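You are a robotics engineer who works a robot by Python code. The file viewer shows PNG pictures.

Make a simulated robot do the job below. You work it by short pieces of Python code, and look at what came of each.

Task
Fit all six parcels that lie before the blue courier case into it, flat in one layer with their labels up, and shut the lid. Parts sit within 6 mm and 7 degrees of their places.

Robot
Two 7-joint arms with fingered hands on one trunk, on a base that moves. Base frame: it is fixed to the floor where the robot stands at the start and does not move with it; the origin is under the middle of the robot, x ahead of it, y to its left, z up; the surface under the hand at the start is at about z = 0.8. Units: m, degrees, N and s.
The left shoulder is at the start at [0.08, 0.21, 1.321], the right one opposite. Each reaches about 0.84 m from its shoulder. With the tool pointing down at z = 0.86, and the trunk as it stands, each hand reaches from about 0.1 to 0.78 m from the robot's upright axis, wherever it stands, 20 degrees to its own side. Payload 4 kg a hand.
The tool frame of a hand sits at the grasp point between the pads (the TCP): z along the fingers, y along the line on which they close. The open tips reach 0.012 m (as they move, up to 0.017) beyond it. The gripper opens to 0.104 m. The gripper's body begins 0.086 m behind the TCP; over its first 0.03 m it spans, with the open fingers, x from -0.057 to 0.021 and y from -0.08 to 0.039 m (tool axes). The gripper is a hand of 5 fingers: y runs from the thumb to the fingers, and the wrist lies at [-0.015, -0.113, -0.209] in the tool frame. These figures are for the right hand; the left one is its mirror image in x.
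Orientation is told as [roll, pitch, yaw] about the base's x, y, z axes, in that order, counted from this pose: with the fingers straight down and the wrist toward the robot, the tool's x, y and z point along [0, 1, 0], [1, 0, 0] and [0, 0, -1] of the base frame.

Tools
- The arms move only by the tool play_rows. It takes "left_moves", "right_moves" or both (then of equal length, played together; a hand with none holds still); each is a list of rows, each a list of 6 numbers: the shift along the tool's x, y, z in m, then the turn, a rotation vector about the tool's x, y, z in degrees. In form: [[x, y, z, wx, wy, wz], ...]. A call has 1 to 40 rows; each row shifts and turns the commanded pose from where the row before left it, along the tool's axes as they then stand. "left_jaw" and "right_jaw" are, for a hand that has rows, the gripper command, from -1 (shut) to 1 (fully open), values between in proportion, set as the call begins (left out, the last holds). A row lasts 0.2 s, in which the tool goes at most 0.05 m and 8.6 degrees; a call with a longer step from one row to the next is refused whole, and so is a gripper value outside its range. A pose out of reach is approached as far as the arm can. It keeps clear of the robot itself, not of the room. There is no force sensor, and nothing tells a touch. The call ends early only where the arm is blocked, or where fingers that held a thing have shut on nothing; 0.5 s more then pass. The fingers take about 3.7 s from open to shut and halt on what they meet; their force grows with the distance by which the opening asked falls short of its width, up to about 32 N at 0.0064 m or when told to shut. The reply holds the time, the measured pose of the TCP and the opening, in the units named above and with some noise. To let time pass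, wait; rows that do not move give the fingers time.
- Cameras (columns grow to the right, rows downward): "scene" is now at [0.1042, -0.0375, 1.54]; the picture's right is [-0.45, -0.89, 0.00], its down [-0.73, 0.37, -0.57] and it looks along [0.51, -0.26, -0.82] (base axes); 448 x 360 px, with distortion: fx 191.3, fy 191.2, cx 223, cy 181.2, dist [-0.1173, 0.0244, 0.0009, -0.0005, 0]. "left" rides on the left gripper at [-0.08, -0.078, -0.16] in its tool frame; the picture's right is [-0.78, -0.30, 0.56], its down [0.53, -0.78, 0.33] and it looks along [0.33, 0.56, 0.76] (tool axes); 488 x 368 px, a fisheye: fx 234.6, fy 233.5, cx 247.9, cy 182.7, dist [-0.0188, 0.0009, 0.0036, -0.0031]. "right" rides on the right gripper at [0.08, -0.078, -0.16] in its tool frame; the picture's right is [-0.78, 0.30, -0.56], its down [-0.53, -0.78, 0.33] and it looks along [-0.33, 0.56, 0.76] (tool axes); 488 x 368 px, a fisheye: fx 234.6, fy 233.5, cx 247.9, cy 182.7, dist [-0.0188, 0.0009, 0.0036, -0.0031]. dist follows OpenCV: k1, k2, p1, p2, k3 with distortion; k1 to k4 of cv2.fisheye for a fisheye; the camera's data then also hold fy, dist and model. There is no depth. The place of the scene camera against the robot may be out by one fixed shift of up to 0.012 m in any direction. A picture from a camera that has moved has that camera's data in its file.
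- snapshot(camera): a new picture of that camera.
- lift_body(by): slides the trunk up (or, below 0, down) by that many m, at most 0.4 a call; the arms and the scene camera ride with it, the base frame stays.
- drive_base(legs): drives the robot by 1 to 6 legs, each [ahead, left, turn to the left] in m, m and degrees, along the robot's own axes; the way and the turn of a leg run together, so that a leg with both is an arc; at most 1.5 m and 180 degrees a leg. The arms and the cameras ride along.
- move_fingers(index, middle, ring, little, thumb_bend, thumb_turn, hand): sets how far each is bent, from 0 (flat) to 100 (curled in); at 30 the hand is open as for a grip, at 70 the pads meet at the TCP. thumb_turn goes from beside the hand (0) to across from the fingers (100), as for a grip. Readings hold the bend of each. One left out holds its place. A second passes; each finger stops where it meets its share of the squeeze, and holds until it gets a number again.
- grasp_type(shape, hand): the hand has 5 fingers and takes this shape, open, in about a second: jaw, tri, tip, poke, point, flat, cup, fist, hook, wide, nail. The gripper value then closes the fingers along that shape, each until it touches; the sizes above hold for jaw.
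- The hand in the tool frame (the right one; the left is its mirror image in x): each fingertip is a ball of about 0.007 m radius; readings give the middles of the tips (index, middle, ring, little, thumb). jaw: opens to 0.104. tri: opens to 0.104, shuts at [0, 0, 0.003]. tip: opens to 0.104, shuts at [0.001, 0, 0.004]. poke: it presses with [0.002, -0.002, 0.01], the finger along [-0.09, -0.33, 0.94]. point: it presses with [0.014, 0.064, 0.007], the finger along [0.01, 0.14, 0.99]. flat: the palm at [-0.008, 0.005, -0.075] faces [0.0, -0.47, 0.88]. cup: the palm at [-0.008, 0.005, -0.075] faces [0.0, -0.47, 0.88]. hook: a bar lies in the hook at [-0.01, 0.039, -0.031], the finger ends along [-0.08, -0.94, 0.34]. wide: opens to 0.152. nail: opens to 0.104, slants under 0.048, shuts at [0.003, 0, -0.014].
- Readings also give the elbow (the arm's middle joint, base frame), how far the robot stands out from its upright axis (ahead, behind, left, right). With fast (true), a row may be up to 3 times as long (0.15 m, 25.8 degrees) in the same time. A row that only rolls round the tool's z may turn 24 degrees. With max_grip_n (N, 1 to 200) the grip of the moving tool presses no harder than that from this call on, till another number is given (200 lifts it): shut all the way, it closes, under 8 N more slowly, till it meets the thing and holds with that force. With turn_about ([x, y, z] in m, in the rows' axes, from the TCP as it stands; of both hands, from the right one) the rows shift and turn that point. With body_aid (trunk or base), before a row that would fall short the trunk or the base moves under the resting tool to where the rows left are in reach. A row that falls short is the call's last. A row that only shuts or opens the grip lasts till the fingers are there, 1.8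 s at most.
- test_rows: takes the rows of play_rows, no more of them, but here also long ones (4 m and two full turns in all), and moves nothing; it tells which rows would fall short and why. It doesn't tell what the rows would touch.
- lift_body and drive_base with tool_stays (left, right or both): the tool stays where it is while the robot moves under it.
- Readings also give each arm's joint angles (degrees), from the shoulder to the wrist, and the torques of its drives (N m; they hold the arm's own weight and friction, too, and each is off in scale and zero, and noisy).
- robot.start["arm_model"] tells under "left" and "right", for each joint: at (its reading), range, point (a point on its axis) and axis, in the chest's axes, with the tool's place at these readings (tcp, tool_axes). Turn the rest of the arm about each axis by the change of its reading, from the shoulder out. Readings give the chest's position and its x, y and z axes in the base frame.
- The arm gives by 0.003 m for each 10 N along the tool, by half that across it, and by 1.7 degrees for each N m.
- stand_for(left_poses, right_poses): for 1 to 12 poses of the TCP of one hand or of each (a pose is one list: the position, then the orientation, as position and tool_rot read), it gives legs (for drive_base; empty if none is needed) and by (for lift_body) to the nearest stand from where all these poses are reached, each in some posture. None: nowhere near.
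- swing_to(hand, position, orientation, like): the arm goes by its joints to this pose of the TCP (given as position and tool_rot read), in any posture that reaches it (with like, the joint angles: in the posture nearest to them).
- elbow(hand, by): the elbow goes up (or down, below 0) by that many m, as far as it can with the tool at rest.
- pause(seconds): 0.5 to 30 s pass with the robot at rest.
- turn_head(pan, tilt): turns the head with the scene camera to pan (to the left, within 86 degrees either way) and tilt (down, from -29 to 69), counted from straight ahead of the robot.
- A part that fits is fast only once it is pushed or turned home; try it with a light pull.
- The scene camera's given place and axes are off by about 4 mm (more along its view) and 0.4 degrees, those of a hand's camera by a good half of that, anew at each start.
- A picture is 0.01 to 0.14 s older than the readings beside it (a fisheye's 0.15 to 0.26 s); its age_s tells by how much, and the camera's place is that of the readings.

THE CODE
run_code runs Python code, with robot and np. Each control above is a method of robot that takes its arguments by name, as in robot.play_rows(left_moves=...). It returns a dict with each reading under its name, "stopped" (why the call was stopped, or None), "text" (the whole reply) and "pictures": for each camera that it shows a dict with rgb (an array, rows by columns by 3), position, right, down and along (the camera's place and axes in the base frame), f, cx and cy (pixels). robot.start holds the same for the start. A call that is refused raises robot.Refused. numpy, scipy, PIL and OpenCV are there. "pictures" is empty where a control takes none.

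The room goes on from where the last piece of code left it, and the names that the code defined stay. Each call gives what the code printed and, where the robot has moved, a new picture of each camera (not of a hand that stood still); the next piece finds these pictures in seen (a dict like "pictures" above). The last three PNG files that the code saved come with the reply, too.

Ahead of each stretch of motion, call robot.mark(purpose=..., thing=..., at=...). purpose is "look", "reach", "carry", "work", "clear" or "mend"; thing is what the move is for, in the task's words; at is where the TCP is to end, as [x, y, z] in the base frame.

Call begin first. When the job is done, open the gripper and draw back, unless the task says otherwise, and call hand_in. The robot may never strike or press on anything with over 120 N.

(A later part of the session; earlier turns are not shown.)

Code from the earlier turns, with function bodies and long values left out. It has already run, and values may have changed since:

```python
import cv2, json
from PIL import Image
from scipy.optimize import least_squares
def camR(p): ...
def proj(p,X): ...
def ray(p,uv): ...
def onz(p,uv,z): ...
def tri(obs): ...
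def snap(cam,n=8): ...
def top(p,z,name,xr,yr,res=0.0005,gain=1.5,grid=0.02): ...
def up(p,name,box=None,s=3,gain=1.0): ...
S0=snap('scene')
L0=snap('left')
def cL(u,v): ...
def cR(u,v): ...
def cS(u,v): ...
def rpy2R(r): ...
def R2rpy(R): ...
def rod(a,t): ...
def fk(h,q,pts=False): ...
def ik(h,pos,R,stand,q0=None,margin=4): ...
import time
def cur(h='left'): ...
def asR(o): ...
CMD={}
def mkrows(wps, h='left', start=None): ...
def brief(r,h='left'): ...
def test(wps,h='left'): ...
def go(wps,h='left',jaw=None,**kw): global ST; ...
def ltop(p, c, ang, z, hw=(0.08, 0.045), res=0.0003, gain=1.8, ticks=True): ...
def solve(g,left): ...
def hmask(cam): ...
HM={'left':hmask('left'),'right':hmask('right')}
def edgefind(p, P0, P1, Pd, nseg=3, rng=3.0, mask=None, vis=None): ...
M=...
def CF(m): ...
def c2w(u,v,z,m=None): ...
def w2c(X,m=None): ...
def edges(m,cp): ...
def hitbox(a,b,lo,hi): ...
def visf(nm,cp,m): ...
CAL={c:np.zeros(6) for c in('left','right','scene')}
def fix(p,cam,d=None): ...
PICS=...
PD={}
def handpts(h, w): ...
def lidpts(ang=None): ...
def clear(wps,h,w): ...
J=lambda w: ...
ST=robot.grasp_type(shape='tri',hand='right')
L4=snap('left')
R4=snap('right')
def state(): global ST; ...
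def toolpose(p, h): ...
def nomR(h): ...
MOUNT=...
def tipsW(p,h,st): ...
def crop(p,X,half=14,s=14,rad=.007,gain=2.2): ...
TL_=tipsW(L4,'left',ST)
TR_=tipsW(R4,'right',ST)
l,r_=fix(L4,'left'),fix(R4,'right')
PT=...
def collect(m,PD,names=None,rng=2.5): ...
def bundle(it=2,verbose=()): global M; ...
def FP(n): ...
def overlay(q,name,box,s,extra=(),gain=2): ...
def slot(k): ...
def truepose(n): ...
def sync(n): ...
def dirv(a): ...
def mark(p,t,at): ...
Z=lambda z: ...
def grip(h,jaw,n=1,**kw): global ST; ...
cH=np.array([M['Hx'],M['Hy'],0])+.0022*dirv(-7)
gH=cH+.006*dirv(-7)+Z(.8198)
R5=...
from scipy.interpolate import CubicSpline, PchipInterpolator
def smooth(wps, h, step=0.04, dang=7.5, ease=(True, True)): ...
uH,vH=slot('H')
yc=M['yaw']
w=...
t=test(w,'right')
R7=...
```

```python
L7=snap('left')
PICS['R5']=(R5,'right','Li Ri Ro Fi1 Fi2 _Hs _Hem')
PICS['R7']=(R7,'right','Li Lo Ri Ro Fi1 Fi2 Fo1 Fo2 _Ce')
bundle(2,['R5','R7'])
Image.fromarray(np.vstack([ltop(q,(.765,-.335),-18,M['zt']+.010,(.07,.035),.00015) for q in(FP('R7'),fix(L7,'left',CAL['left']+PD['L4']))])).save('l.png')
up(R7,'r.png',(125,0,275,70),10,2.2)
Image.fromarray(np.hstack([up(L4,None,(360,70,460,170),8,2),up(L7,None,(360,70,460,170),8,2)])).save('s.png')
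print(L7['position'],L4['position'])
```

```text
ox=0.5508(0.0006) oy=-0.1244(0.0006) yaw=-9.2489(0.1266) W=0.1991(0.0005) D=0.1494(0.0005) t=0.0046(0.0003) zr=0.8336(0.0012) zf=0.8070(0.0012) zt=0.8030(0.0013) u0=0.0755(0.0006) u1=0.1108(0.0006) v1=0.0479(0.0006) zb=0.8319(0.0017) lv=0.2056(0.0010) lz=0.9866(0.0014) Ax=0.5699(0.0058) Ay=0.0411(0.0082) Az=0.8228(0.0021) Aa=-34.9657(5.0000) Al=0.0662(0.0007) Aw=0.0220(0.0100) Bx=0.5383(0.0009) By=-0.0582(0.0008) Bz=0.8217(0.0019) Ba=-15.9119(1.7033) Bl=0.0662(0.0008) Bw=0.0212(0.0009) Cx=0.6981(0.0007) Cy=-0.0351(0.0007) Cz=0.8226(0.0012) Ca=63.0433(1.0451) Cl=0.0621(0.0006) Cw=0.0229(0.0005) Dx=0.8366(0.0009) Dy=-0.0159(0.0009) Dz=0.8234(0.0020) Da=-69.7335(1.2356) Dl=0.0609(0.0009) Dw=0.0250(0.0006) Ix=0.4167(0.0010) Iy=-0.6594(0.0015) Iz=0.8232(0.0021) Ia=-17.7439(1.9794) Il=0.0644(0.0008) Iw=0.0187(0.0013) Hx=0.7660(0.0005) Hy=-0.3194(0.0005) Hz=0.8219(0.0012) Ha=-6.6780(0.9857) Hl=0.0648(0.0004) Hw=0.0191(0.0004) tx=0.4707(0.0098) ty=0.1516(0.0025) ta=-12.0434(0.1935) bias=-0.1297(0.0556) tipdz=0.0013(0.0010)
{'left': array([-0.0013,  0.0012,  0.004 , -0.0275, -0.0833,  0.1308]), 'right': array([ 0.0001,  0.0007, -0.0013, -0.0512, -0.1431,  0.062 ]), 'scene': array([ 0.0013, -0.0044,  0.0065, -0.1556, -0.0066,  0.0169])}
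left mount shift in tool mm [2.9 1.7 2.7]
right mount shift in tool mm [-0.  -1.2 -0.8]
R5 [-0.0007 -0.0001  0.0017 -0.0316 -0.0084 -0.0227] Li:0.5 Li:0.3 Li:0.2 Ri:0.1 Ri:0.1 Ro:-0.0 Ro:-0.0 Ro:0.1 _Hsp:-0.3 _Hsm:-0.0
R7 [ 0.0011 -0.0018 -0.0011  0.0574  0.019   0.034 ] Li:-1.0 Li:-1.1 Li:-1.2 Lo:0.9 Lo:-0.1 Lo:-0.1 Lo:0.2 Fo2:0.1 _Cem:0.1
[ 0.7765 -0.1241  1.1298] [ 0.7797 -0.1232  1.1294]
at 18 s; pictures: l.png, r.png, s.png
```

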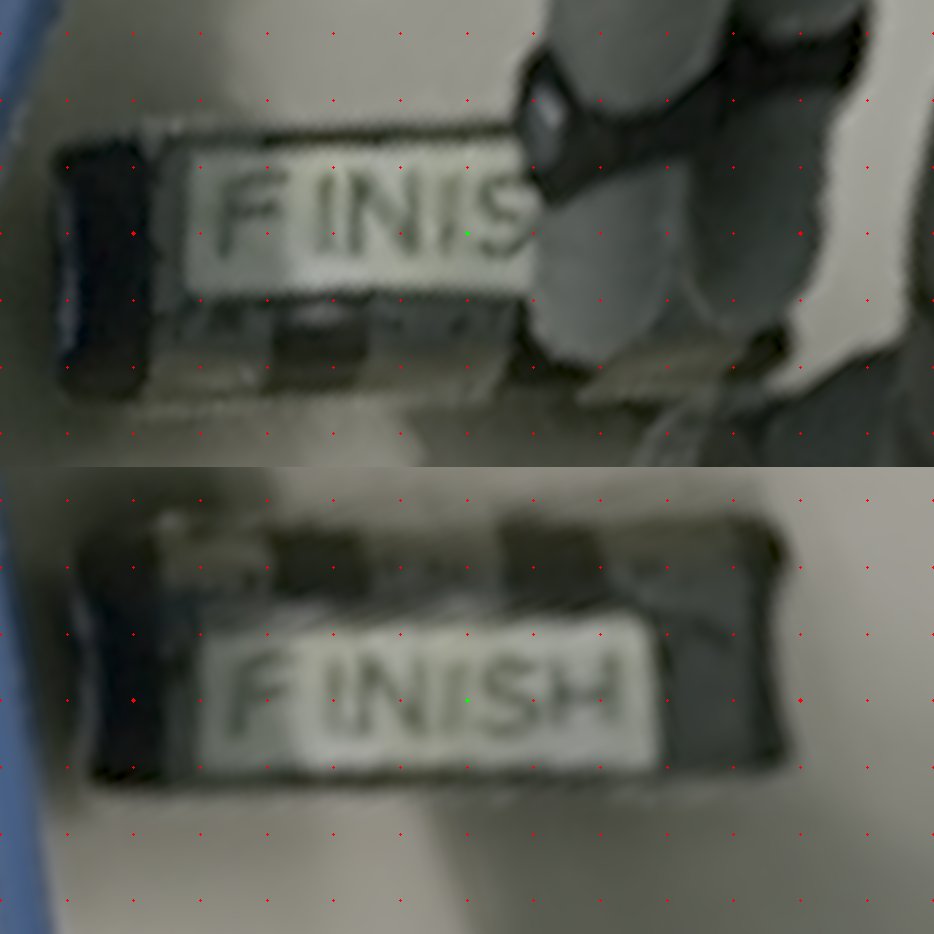

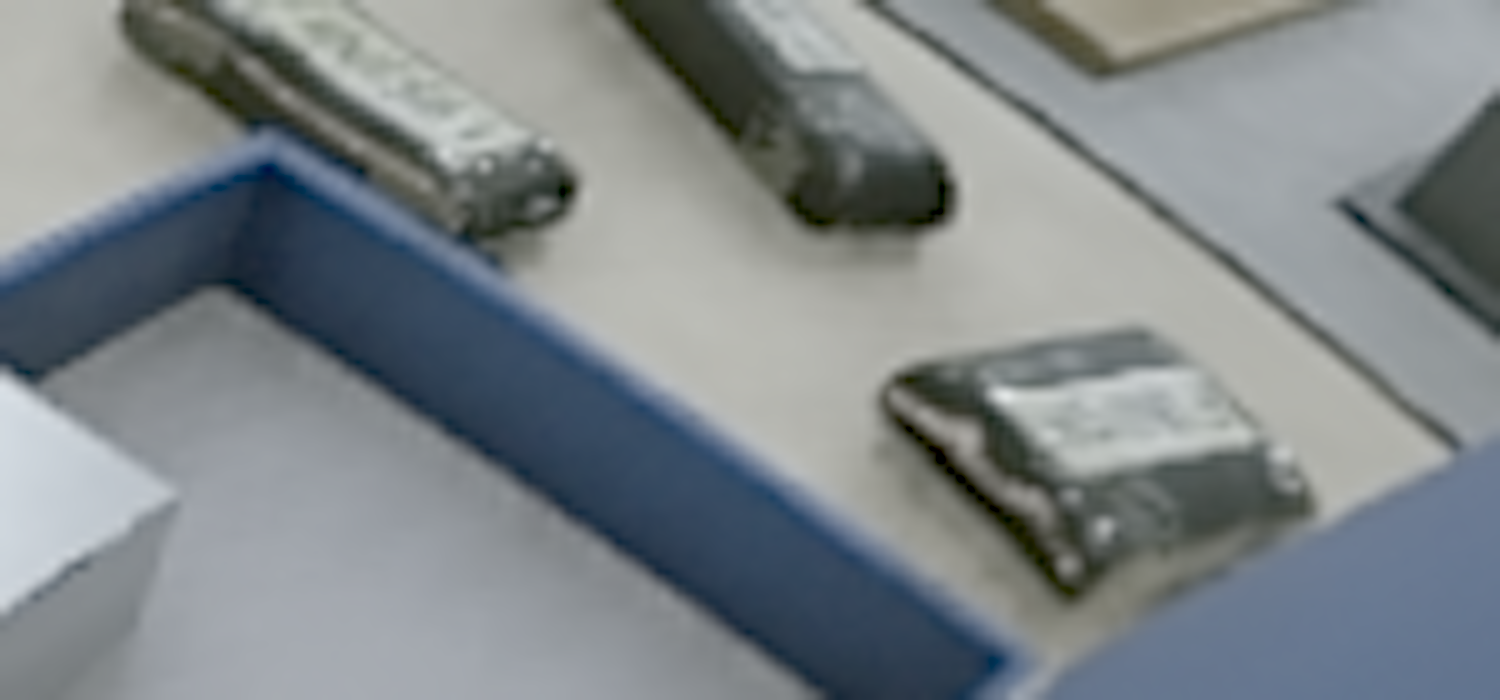

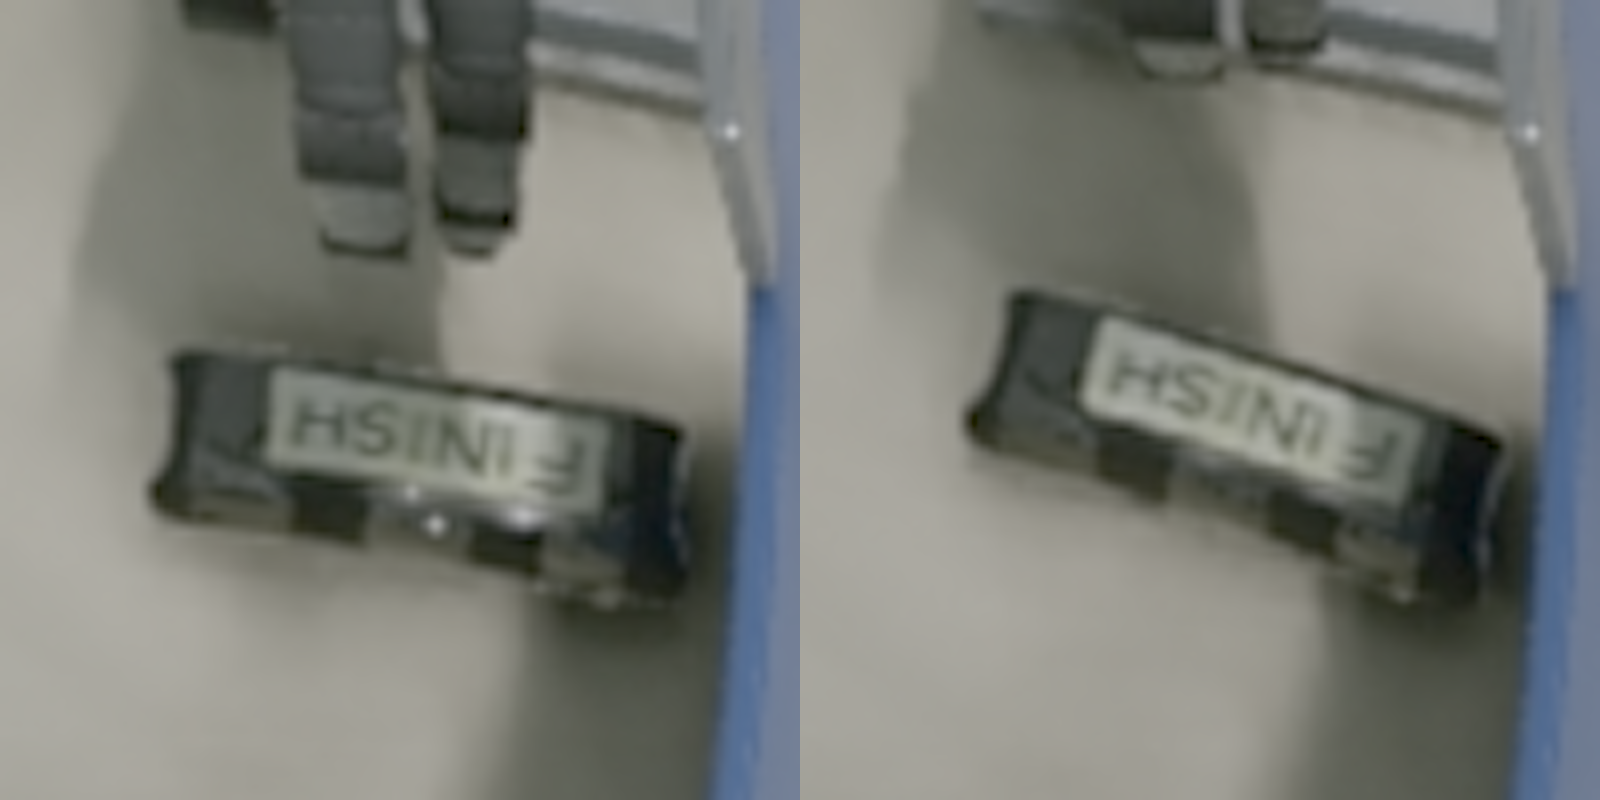

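```python
del PICS['R7']
L7f=dict(FP('L4'));L7f['rgb']=L7['rgb']
CMD['right']=(cur('right')[0],rpy2R([0,0,82.3]))
cI=np.array([.417,-.657,0])
w=smooth([([.60,-.54,.895],78),(cI+Z(.858),72)],'right')
t=test(w+[(cI+Z(.813),72)],'right')
if 'every row' in t:
    mark('reach','parcel at the right',cI+Z(.8135))
    r=go(w,'right',jaw=J(.048))
    R8=snap('right');up(R8,'r.png',None,2.5,1.8)
    Image.fromarray(np.vstack([ltop(q,cI,-18,M['zt']+.010,(.07,.035),.00015) for q in(fix(R8,'right'),FP('R1'))])).save('l.png')
```

```text
16 rows: every row is in reach
right fingertips at the last pose, as now bent (base frame): [[0.412, -0.642, 0.807], [0.428, -0.649, 0.808], [0.438, -0.67, 0.868], [0.448, -0.674, 0.874], [0.413, -0.667, 0.809]]
t 22.2 stopped None pos [0.4173, -0.6531, 0.8562] rot [-0.1, -0.3, 72.1] w 0.0459 
 q [82.4, 38.1, -50.2, 72.5, 63.3, -115.3, -112.0] elbow [0.1957, -0.5481, 1.0075] chest [0.2164, -0.1537, 1.2509] 
 tq [-0.7, 11.15, 3.06, 5.47, 0.54, -0.15, -0.01] bend [51.0, 52.0, 95.0, 96.0, 53.0, 100.0] 
 tips [[0.0086, 0.031, 0.004], [-0.0091, 0.0317, 0.0045], [-0.0248, -0.0076, -0.0563], [-0.0352, -0.0084, -0.0616], [0.0001, -0.0322, 0.0032]]
 err mm [ 0.3  3.9 -1.8]
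at 22 s; pictures: scene, right, r.png, l.png
```

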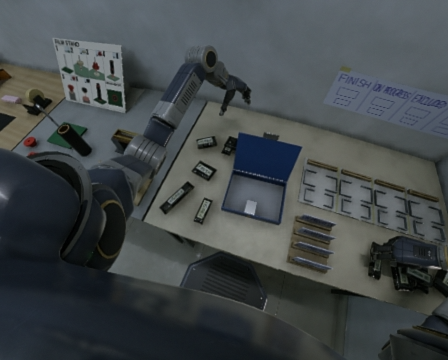

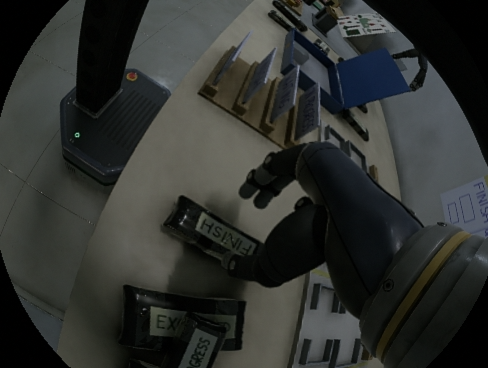

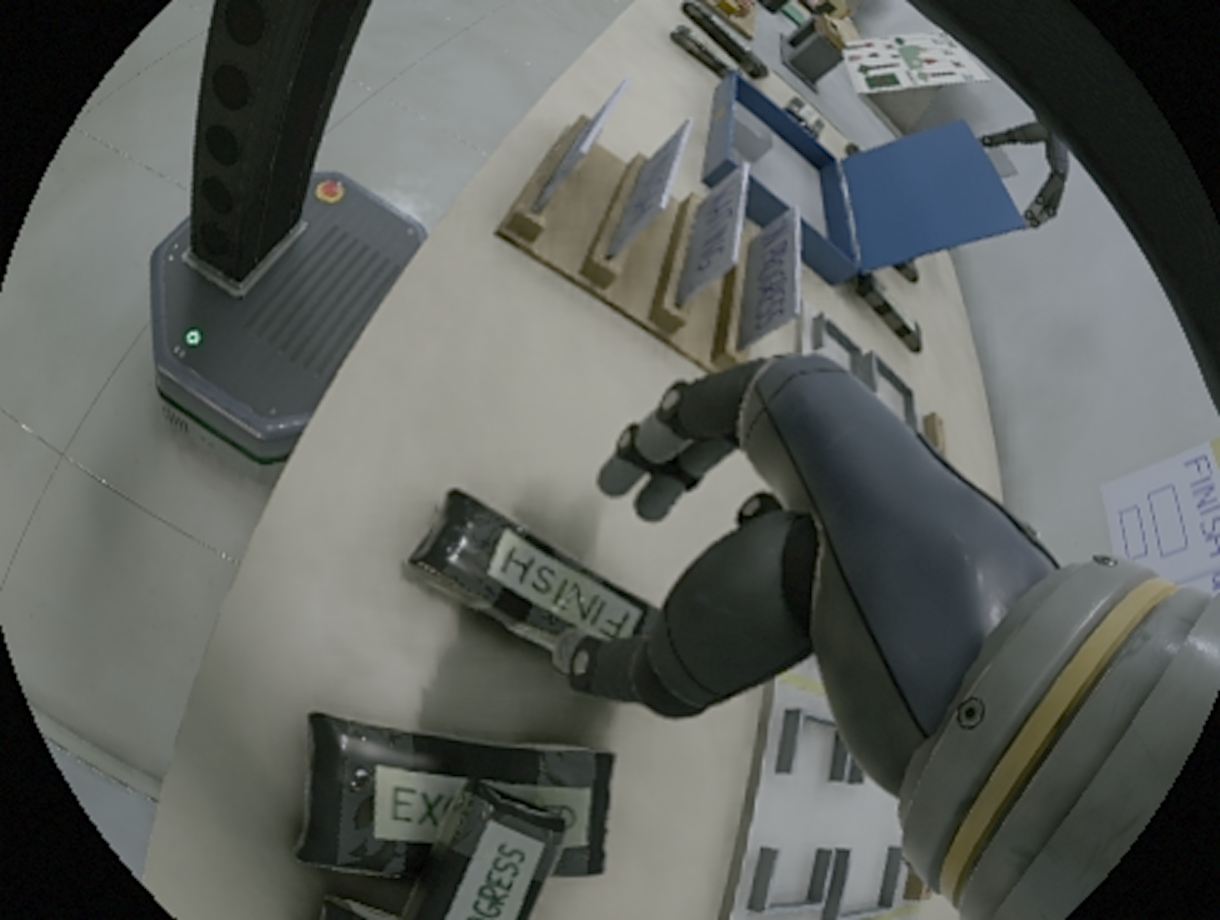

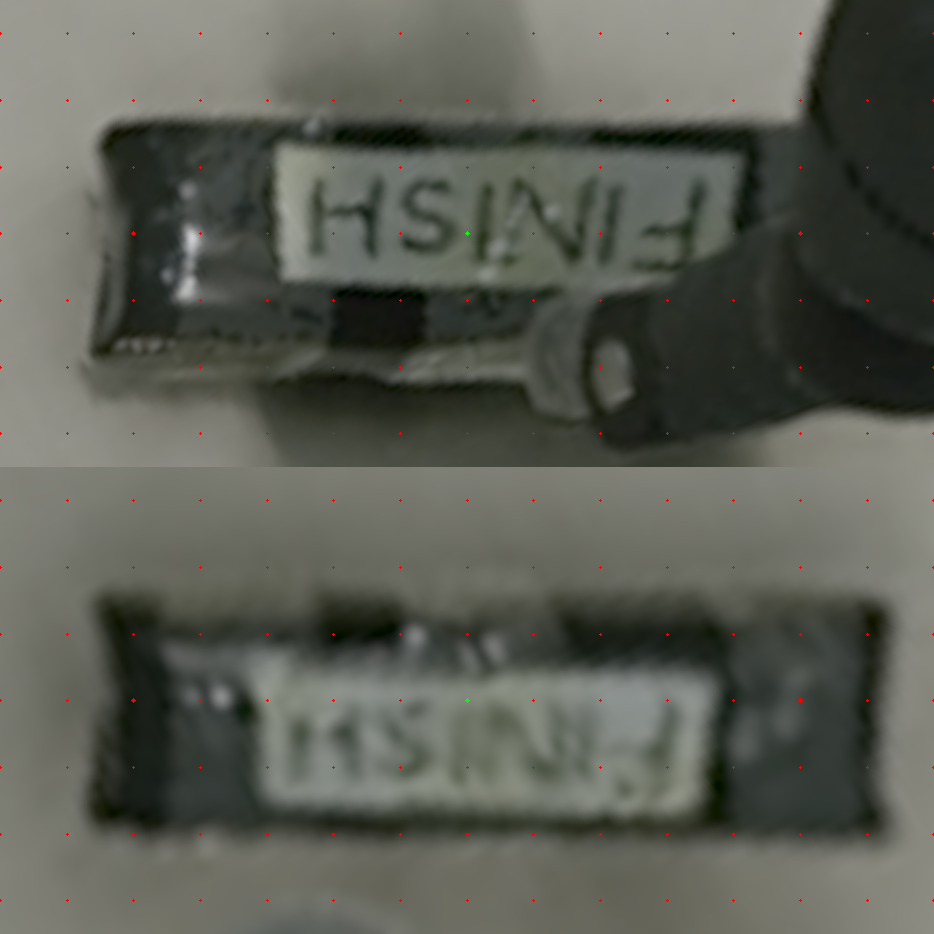

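```python
q=FP('S0');d=ray(q,(197.9,114.9));a,b=toolpose(L0,'left')
ts=np.linspace(.3,.55,500);X=(q['position']+ts[:,None]*d-a)@b;ax=MOUNT['left'][0][2];rel=X-MOUNT['left'][1];dist=np.linalg.norm(rel-np.outer(rel@ax,ax),axis=1);i=dist.argmin();print('camera body centre',X[i].round(4),dist[i],ts[i])
print('sign top',tri([(fix(R8,'right'),(582/2.5,153/2.5)),(FP('R1'),(246/2.5,677/2.5))]))
Image.fromarray(np.vstack([ltop(q,(.833,-.024),-69.5,M['zt']+.010,(.06,.035),.00015) for q in(L7f,FP('L2'))])).save('l.png')
up(S0,'s.png',(160,95,220,135),16,2)
CMD['left']=(truepose('L4')[0],rpy2R([0,0,-50]))
gD=np.array([.833,-.024,.8135])
for roll in (0,-4):
    w=smooth([(gD+[.01,-.005,.085],[roll,0,8]),(gD+Z(.04),[roll,0,20.5])],'left')+[(gD,[roll,0,20.5],.01)]
    clear(w,'left',.06)
t=test(w,'left')
```

```text
camera body centre [-0.0854 -0.0874 -0.1745] 0.0011838753444867692 0.395190380761523
sign top (array([ 0.37940469, -0.47535789,  0.87000624]), [array([-0.6, -0.4]), array([ 0.3, -0.5])])
lid clearance mm [(108, 14), (108, 14), (109, 14), (110, 14), (112, 15), (109, 48), (98, 48), (86, 48), (73, 48), (59, 48), (43, 48), (31, 48), (25, 48), (18, 48), (13, 48), (10, 48), (9, 48)]
lid clearance mm [(108, 14), (108, 14), (109, 14), (111, 14), (114, 14), (115, 15), (107, 48), (95, 48), (83, 48), (68, 48), (51, 48), (38, 48), (32, 48), (26, 48), (20, 48), (16, 48), (14, 48)]
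17 rows: every row is in reach
left fingertips at the last pose, as now bent (base frame): [[0.888, -0.008, 0.812], [0.883, 0.008, 0.809], [0.878, 0.025, 0.812], [0.87, 0.039, 0.83], [0.777, -0.043, 0.812]]
at 22 s; pictures: scene, l.png, s.png
```

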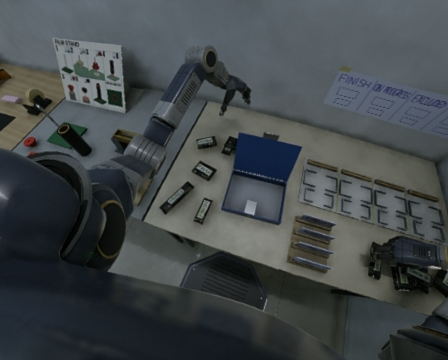

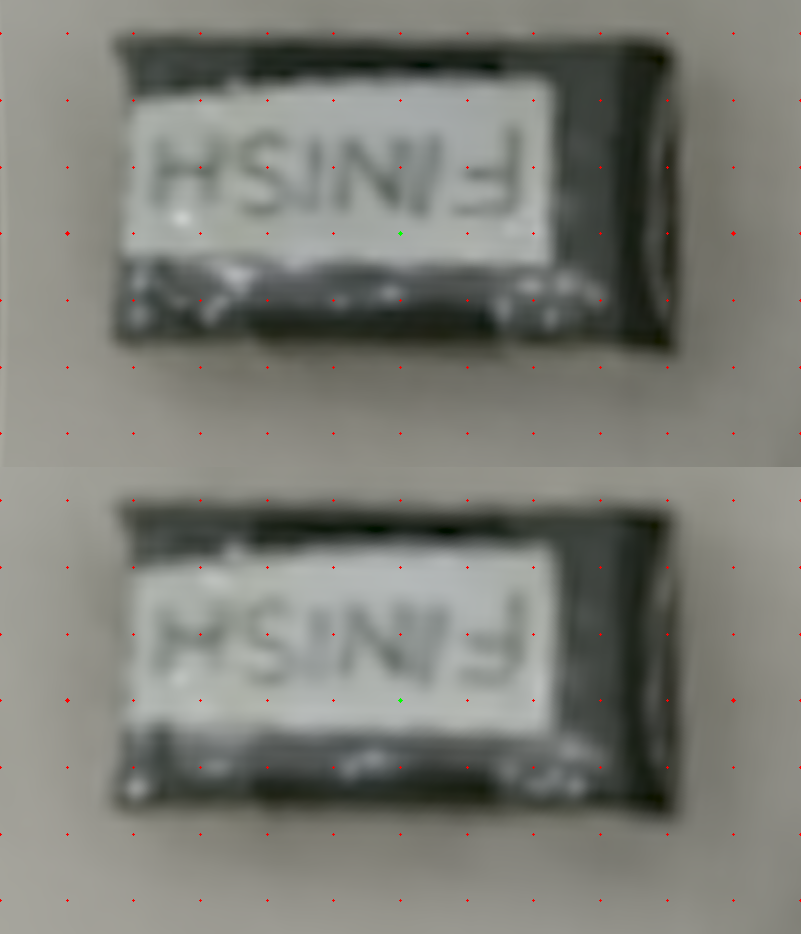

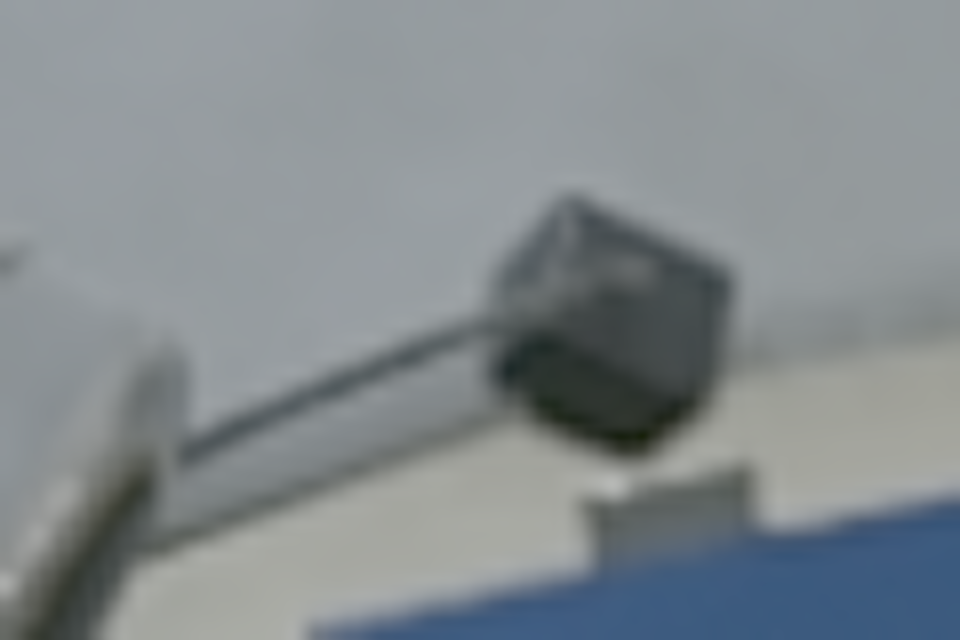

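```python
cD=np.array([.8386,-.0213,0])
mark('reach','far left parcel',cD+Z(.8135))
ST=robot.grasp_type(shape='tri',hand='left')
w=smooth([(cD+[.01,-.005,.895],8),(cD+Z(.85),20)],'left')
r=go(w,'left',jaw=J(.066))
L8=snap('left');up(L8,'r.png',None,2.5,1.8)
Image.fromarray(np.vstack([ltop(q,cD,-70,M['zt']+.020,(.06,.035),.00015) for q in(fix(L8,'left'),L7f)])).save('l.png')
print(toolpose(L8,'left')[0])
```

```text
t 26.8 stopped None pos [0.8378, -0.019, 0.8537] rot [0.1, 0.2, 19.8] w 0.0657 
 q [28.9, 26.6, -34.6, 81.6, -9.1, -75.6, 41.7] elbow [0.4571, 0.0683, 0.9739] chest [0.2159, -0.1536, 1.2507] 
 tq [0.68, 10.13, 1.24, 6.76, -0.55, 0.64, -0.13] bend [45.0, 45.0, 95.0, 96.0, 45.0, 99.0] 
 tips [[-0.0094, 0.0404, 0.0039], [0.009, 0.0405, 0.0037], [0.0247, -0.0077, -0.0551], [0.0356, -0.0075, -0.0622], [0.0006, -0.0408, 0.0032]]
 err mm [-0.8  2.3  3.7]
[ 0.83870181 -0.01972245  0.85266209]
at 27 s; pictures: scene, left, r.png, l.png
```

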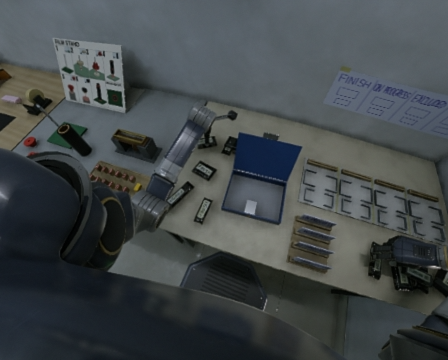

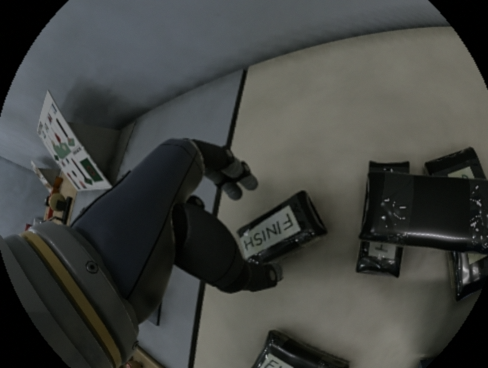

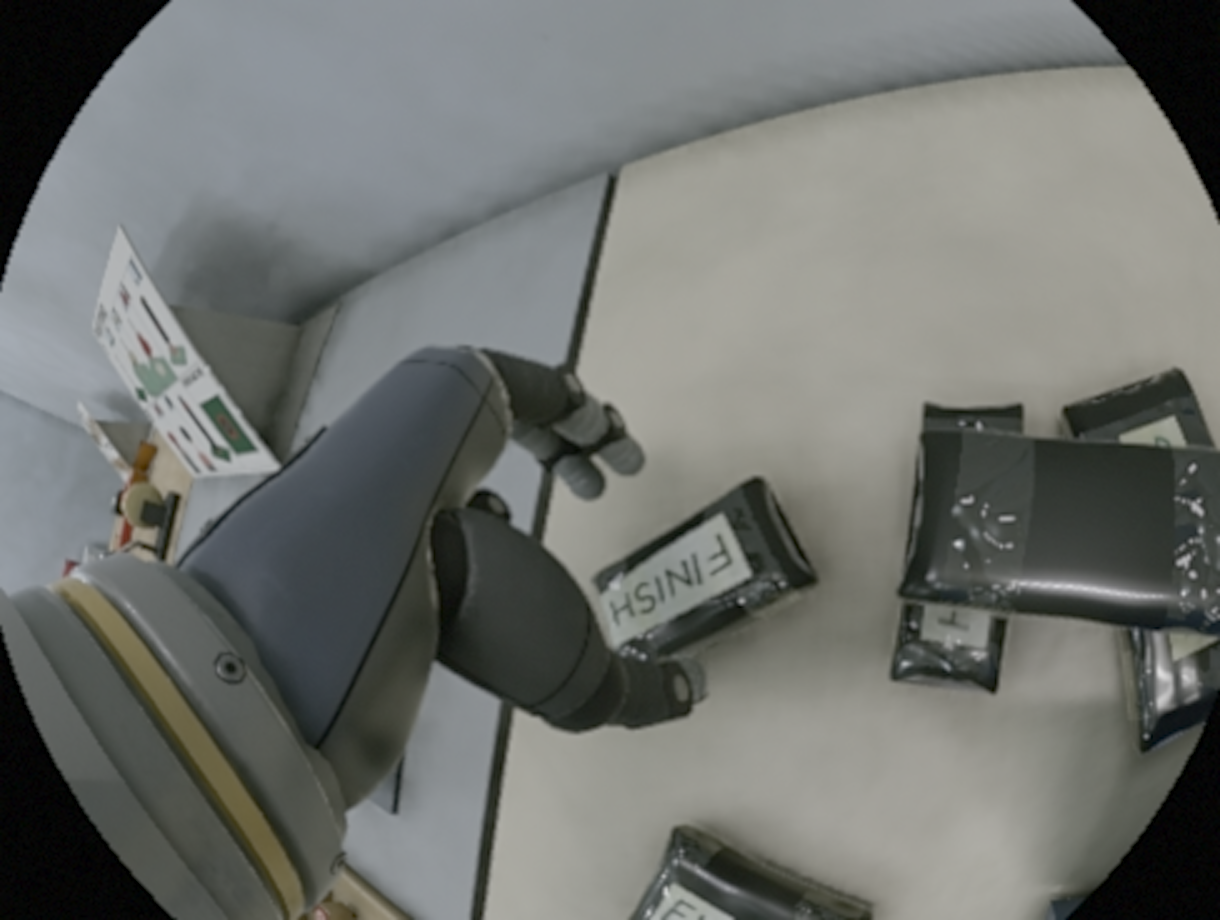

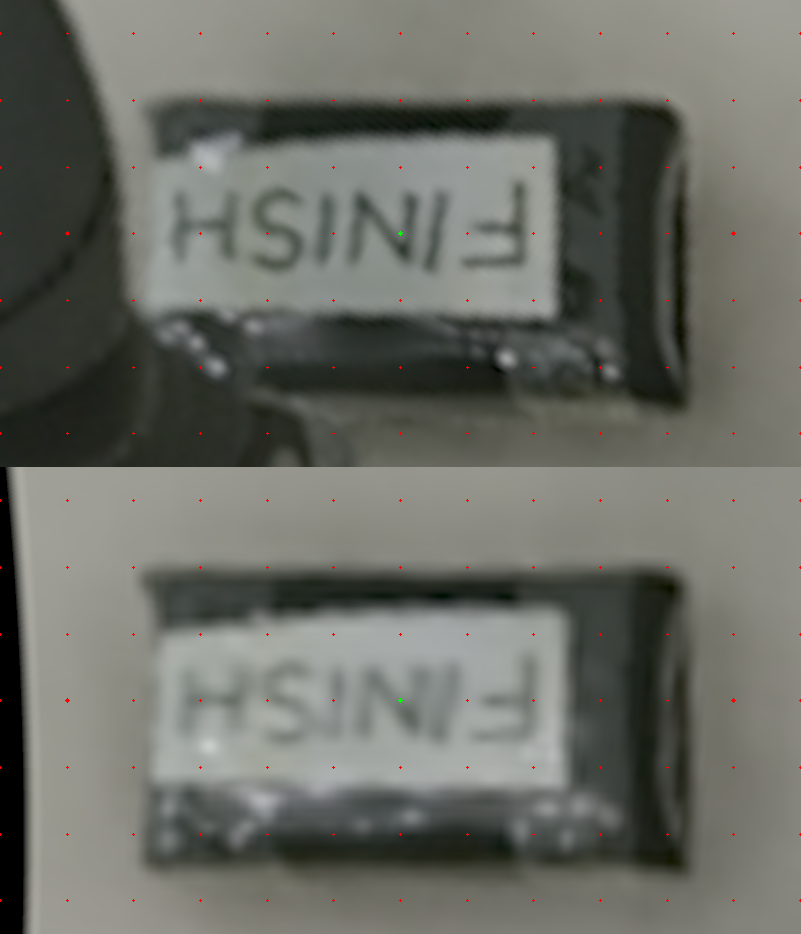

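```python
def syncp(p,h):
    a=toolpose(p,h)[0];a[2]=(a[2]+ST[h+'_position'][2])/2;print('sync mm',((a-CMD[h][0])*1000).round(1));CMD[h]=(a,CMD[h][1])
syncp(L8,'left')
gD=np.array([.8382,-.0201,.8133])
r=go([(gD+Z(.009),20,.016),(gD+Z(.003),20),(gD,20)],'left')
L9=snap('left');print(toolpose(L9,'left')[0])
if not r['stopped']:
    grip('left',-1,max_grip_n=12)
    L10=snap('left');print(toolpose(L10,'left')[0])
    Image.fromarray(np.hstack([up(L9,None,(180,130,380,330),4,2),up(L10,None,(180,130,380,330),4,2)])).save('l.png')
```

```text
sync mm [0.1 1.6 3.2]
t 28.1 stopped None pos [0.8373, -0.0186, 0.812] rot [0.1, 0.1, 19.8] w 0.0654 
 q [28.4, 24.3, -34.8, 76.0, -11.2, -68.4, 44.0] elbow [0.4499, 0.0662, 0.972] chest [0.2155, -0.1524, 1.251] 
 tq [0.31, 9.53, 0.94, 6.03, -0.52, 0.55, -0.05] bend [45.0, 45.0, 95.0, 96.0, 45.0, 99.0] 
 tips [[-0.0094, 0.0404, 0.0039], [0.009, 0.0405, 0.0037], [0.0247, -0.0077, -0.0551], [0.0356, -0.0075, -0.0622], [0.0006, -0.0408, 0.0032]]
 err mm [-0.9  1.5 -1.3]
[ 0.83743848 -0.02198896  0.81188741]
t 30.0 stopped None pos [0.8378, -0.0186, 0.8122] rot [0.0, 0.1, 19.8] w 0.0386 
 q [28.5, 24.3, -34.8, 76.0, -11.2, -68.3, 44.0] elbow [0.4499, 0.0662, 0.972] chest [0.2158, -0.1524, 1.251] 
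 tq [0.45, 8.84, 0.89, 5.86, -0.46, 0.28, -0.12] bend [55.0, 55.0, 99.0, 100.0, 54.0, 100.0] 
 tips [[-0.0092, 0.0261, 0.0046], [0.0084, 0.0261, 0.0041], [0.0253, -0.0067, -0.0611], [0.0357, -0.0079, -0.0656], [0.0, -0.0285, 0.0034]]
[ 0.83785036 -0.02206754  0.81204113]
at 30 s; pictures: scene, left, l.png
```

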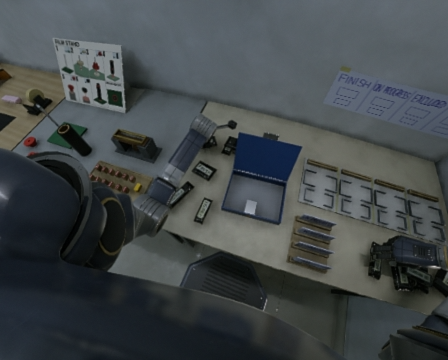

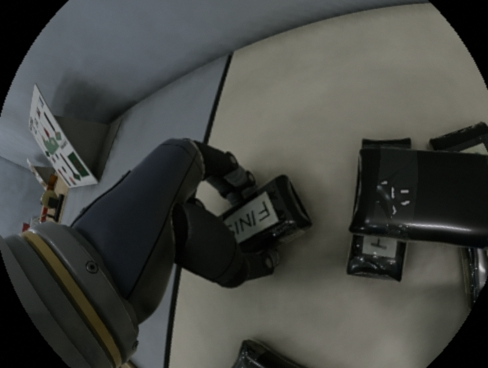

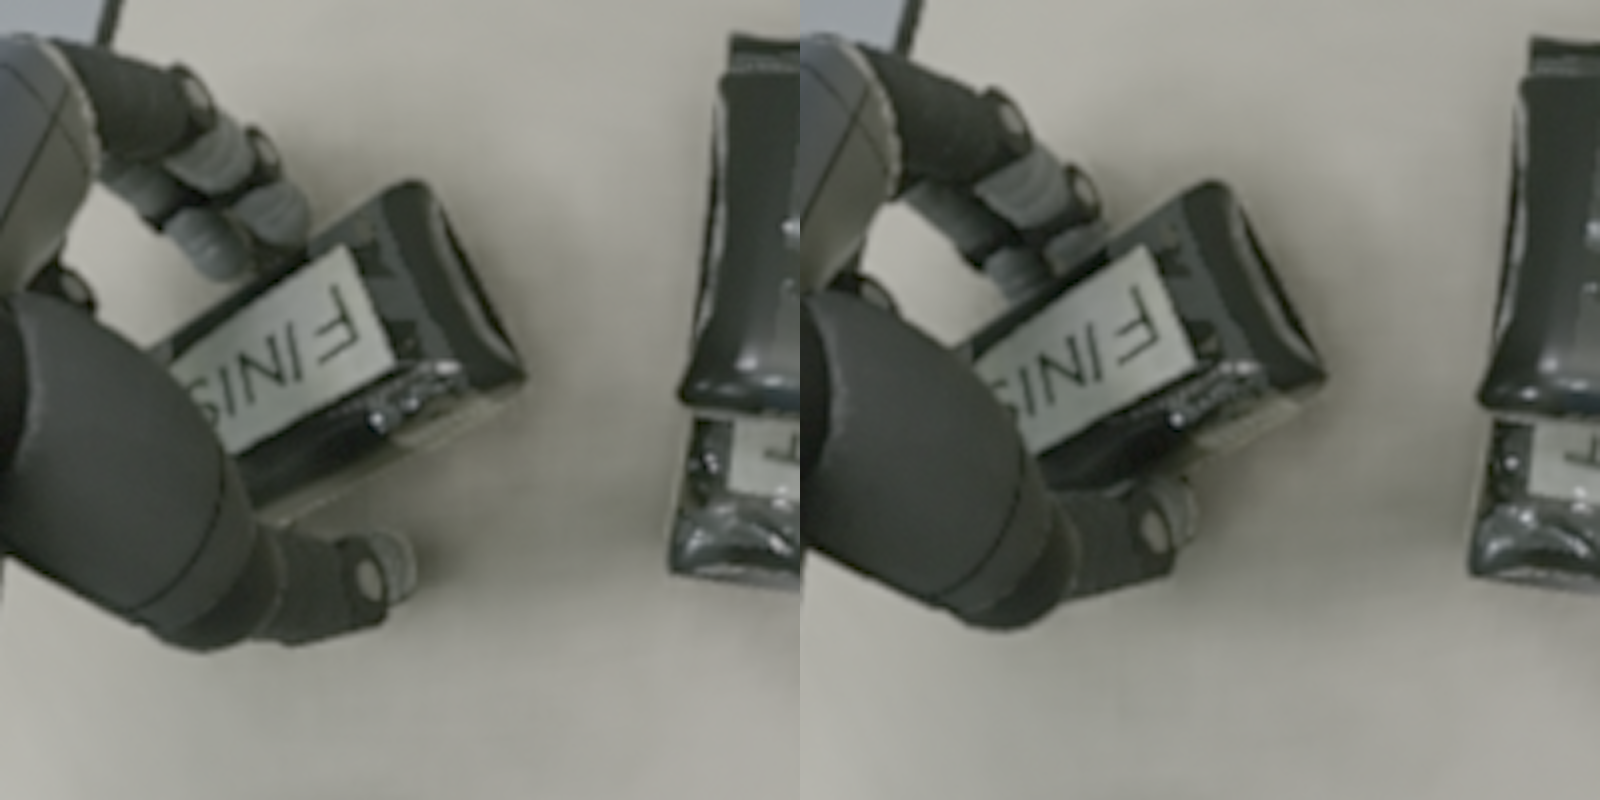

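```python
uD,vD=slot('D');yc=M['yaw'];print(uD,vD)
w=smooth([(gD+Z(.03),20),(c2w(-.12,.16,.88),9),(c2w(-.01,.066,.878),-3),(c2w(uD,vD+.023,.857),yc)],'left',step=.036)
t=test(w,'left');clear(w,'left',.04)
if 'every row' in t:
    mark('carry','parcel',c2w(uD,vD+.023,.816))
    r=go(w,'left')
    L11=snap('left');S11=snap('scene');up(L11,'l.png',None,2.5,1.8)
```

```text
0.15442793815420963 0.025912260872791255
16 rows: every row is in reach
left fingertips at the last pose, as now bent (base frame): [[0.598, -0.298, 0.851], [0.6, -0.28, 0.851], [0.57, -0.259, 0.916], [0.571, -0.248, 0.921], [0.545, -0.28, 0.852]]
lid clearance mm [(16, 48), (23, 48), (26, 48), (42, 48), (72, 48), (94, 22), (80, 4), (61, 2), (49, 2), (52, 2), (60, 2), (66, 2), (67, 2), (65, 2), (63, 2), (61, 2)]
t 33.7 stopped None pos [0.5757, -0.2857, 0.8578] rot [-0.1, 0.3, -9.2] w 0.0392 
 q [3.0, 18.2, -65.9, 100.1, -17.7, -93.8, 66.7] elbow [0.4384, 0.0294, 0.9651] chest [0.2146, -0.1537, 1.2498] 
 tq [0.87, 5.82, 1.21, 6.45, -0.96, 0.44, -0.14] bend [56.0, 56.0, 100.0, 100.0, 54.0, 100.0] 
 tips [[-0.0083, 0.0259, 0.0039], [0.0084, 0.0261, 0.0041], [0.0251, -0.0053, -0.065], [0.037, -0.0057, -0.0717], [0.0005, -0.0302, 0.0026]]
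 err mm [ 1.5 -1.   0.8]
at 34 s; pictures: scene, left, l.png
```

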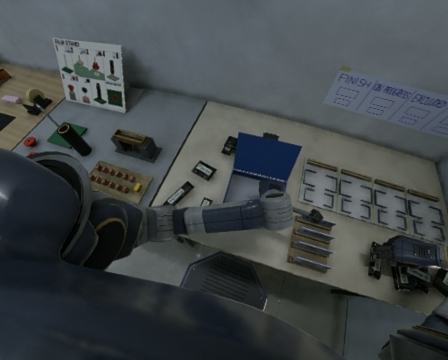

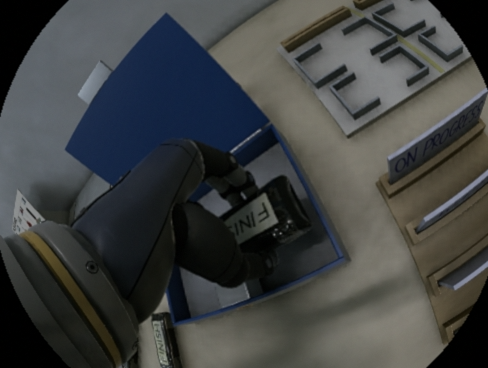

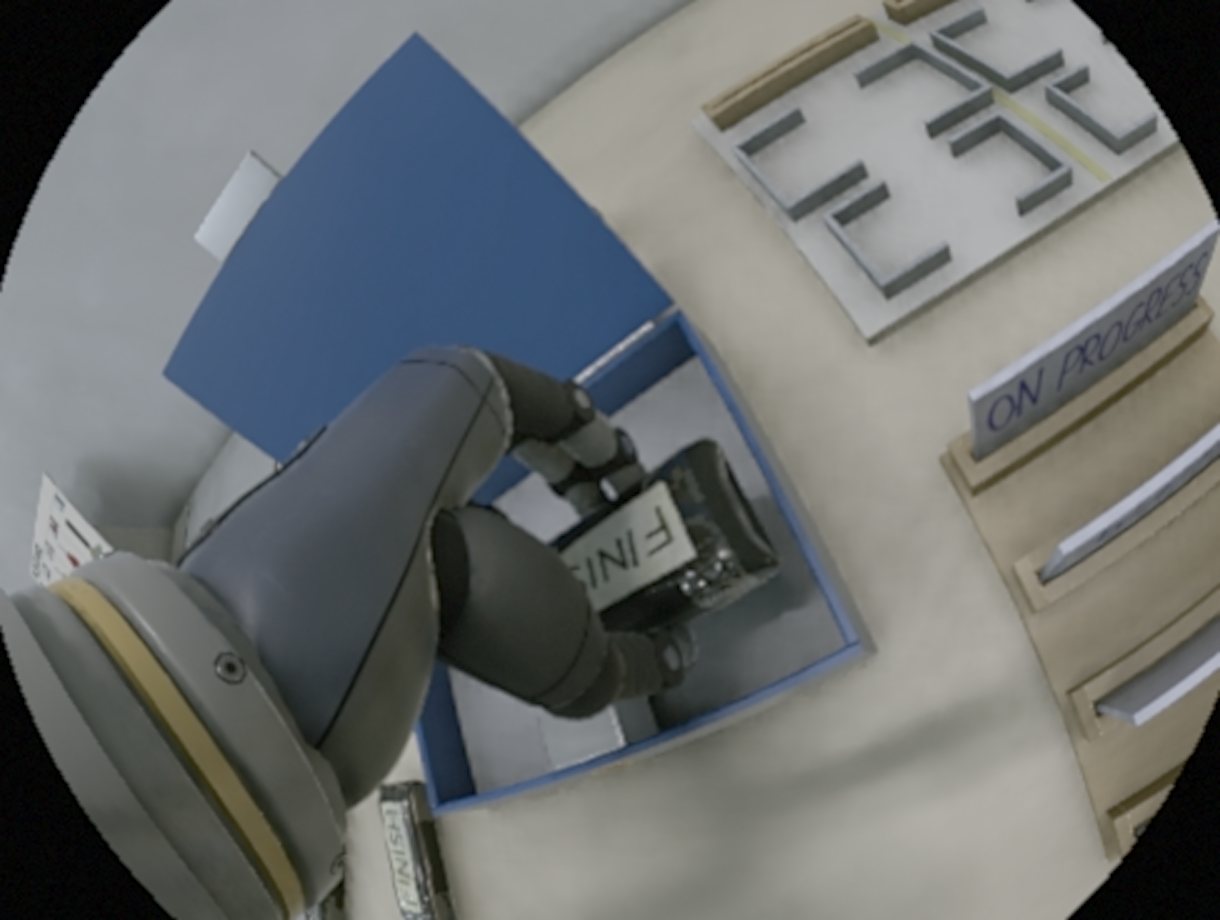

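```python
hp2=np.array([(0,232),(50,218),(75,218),(128,167),(168,135),(195,135),(235,152),(255,175),(260,190),(285,172),(315,225),(282,250),(278,272),(235,290),(178,270),(165,305),(142,330),(135,368),(0,368)])
def mk(poly,cam='left'):
    m=np.zeros((368,488),np.uint8);cv2.fillPoly(m,[np.array(poly,np.int32)],1);m=cv2.dilate(m,np.ones((7,7),np.uint8));yy,xx=np.mgrid[:368,:488];m[np.hypot(xx-247.9,yy-182.7)>250]=1;return m
L11['mask']=mk(hp2)
PICS['L11']=(L11,'left','Li Lo Ri Ro Fi Fo Bi lT')
PICS['L8']=(L8,'left','_Ds _Dep TL');PICS['L9']=(L9,'left','_Ds _Dep TL');PICS['R8']=(R8,'right','_I')
for p in(L8,L9): p['mask']=mk([(0,232),(50,218),(128,167),(168,135),(235,145),(260,185),(235,200),(215,205),(245,255),(285,262),(280,290),(235,295),(178,270),(135,368),(0,368)])
R8['mask']=mk([(488,368),(488,140),(260,140),(238,190),(290,205),(255,255),(220,255),(225,285),(330,290)])
bundle(2,['L11','L8','L9','R8'])
overlay(FP('L11'),'l.png',(150,110,360,335),5)
def tview(p,h,zt=0.002,hw=(.085,.055),res=.00015,gain=2.2):
    # view on the plane tool z = zt; columns along -tool x, up = +tool y, centred on the TCP
    a,b=toolpose(p,h);q=fix(p,h);T=dict(q);B=rpy2R([0,0,0])@b.T
    T['position']=B@(q['position']-a)
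    for k in('right','down','along'):T[k]=B@q[k]
    return ltop(T,(0,0),-90,-zt,hw,res,gain)
Image.fromarray(np.vstack([tview(L10,'left',hw=(.06,.045)),tview(L11,'left',hw=(.06,.045))])).save('r.png')
a,b=truepose('L11');print('TCP in case',w2c(a),R2rpy(b))
up(R4,'s.png',(345,0,450,135),8,2)
```

```text
ox=0.5504(0.0006) oy=-0.1241(0.0006) yaw=-9.2305(0.1128) W=0.1992(0.0005) D=0.1493(0.0005) t=0.0045(0.0003) zr=0.8340(0.0012) zf=0.8072(0.0012) zt=0.8032(0.0013) u0=0.0757(0.0006) u1=0.1110(0.0005) v1=0.0481(0.0006) zb=0.8317(0.0017) lv=0.2068(0.0008) lz=0.9855(0.0012) Ax=0.5695(0.0058) Ay=0.0414(0.0082) Az=0.8231(0.0020) Aa=-34.9704(5.0000) Al=0.0661(0.0007) Aw=0.0220(0.0100) Bx=0.5378(0.0009) By=-0.0581(0.0007) Bz=0.8221(0.0019) Ba=-15.7472(1.7167) Bl=0.0661(0.0007) Bw=0.0211(0.0009) Cx=0.6976(0.0006) Cy=-0.0348(0.0007) Cz=0.8229(0.0012) Ca=63.1385(1.0469) Cl=0.0621(0.0006) Cw=0.0228(0.0005) Dx=0.8361(0.0007) Dy=-0.0155(0.0008) Dz=0.8241(0.0018) Da=-69.1204(1.0815) Dl=0.0608(0.0009) Dw=0.0256(0.0004) Ix=0.4169(0.0008) Iy=-0.6590(0.0008) Iz=0.8236(0.0016) Ia=-17.8788(1.2605) Il=0.0643(0.0008) Iw=0.0186(0.0006) Hx=0.7657(0.0005) Hy=-0.3191(0.0005) Hz=0.8219(0.0012) Ha=-6.8477(0.9793) Hl=0.0647(0.0004) Hw=0.0191(0.0004) tx=0.4708(0.0098) ty=0.1519(0.0025) ta=-12.0540(0.1880) bias=-0.1377(0.0538) tipdz=0.0012(0.0010)
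{'left': array([-0.0013,  0.0009,  0.0033, -0.0819, -0.1153,  0.141 ]), 'right': array([ 0.0001,  0.001 , -0.0008, -0.0269, -0.216 ,  0.0483]), 'scene': array([ 0.002 , -0.0047,  0.0066, -0.1901, -0.0719, -0.0079])}
left mount shift in tool mm [2.6 1.5 2.1]
right mount shift in tool mm [-0.3 -1.2 -0.3]
L11 [-0.0007 -0.0002 -0.0005  0.0101 -0.0132 -0.005 ] Li:0.0 Ri:0.1 Ro:-0.0 Ro:0.1 Ro:-0.0 Ro:-0.0 lT1:-0.1 lT1:0.0 lT2:0.2
L8 [ 0.0008  0.0002 -0.0002 -0.0037  0.0126 -0.0012] _Dsp:-0.1 _Dsp:0.3 _Dep:-0.1 _Dsm:-0.0
L9 [-0.0004 -0.0001  0.0002  0.0011 -0.005   0.001 ] _Dsp:0.2 _Dep:0.0 _Dsm:0.4
R8 [-0.0004 -0.0002 -0.0001  0.0038 -0.0062  0.0016] _Isp:-0.0 _Isp:-0.0 _Ism:-0.0 _Iem:-0.0
TCP in case [0.15423254 0.05086016 0.85756374] [-0.01927413  0.37985482 -9.25995728]
at 34 s; pictures: l.png, r.png, s.png
```

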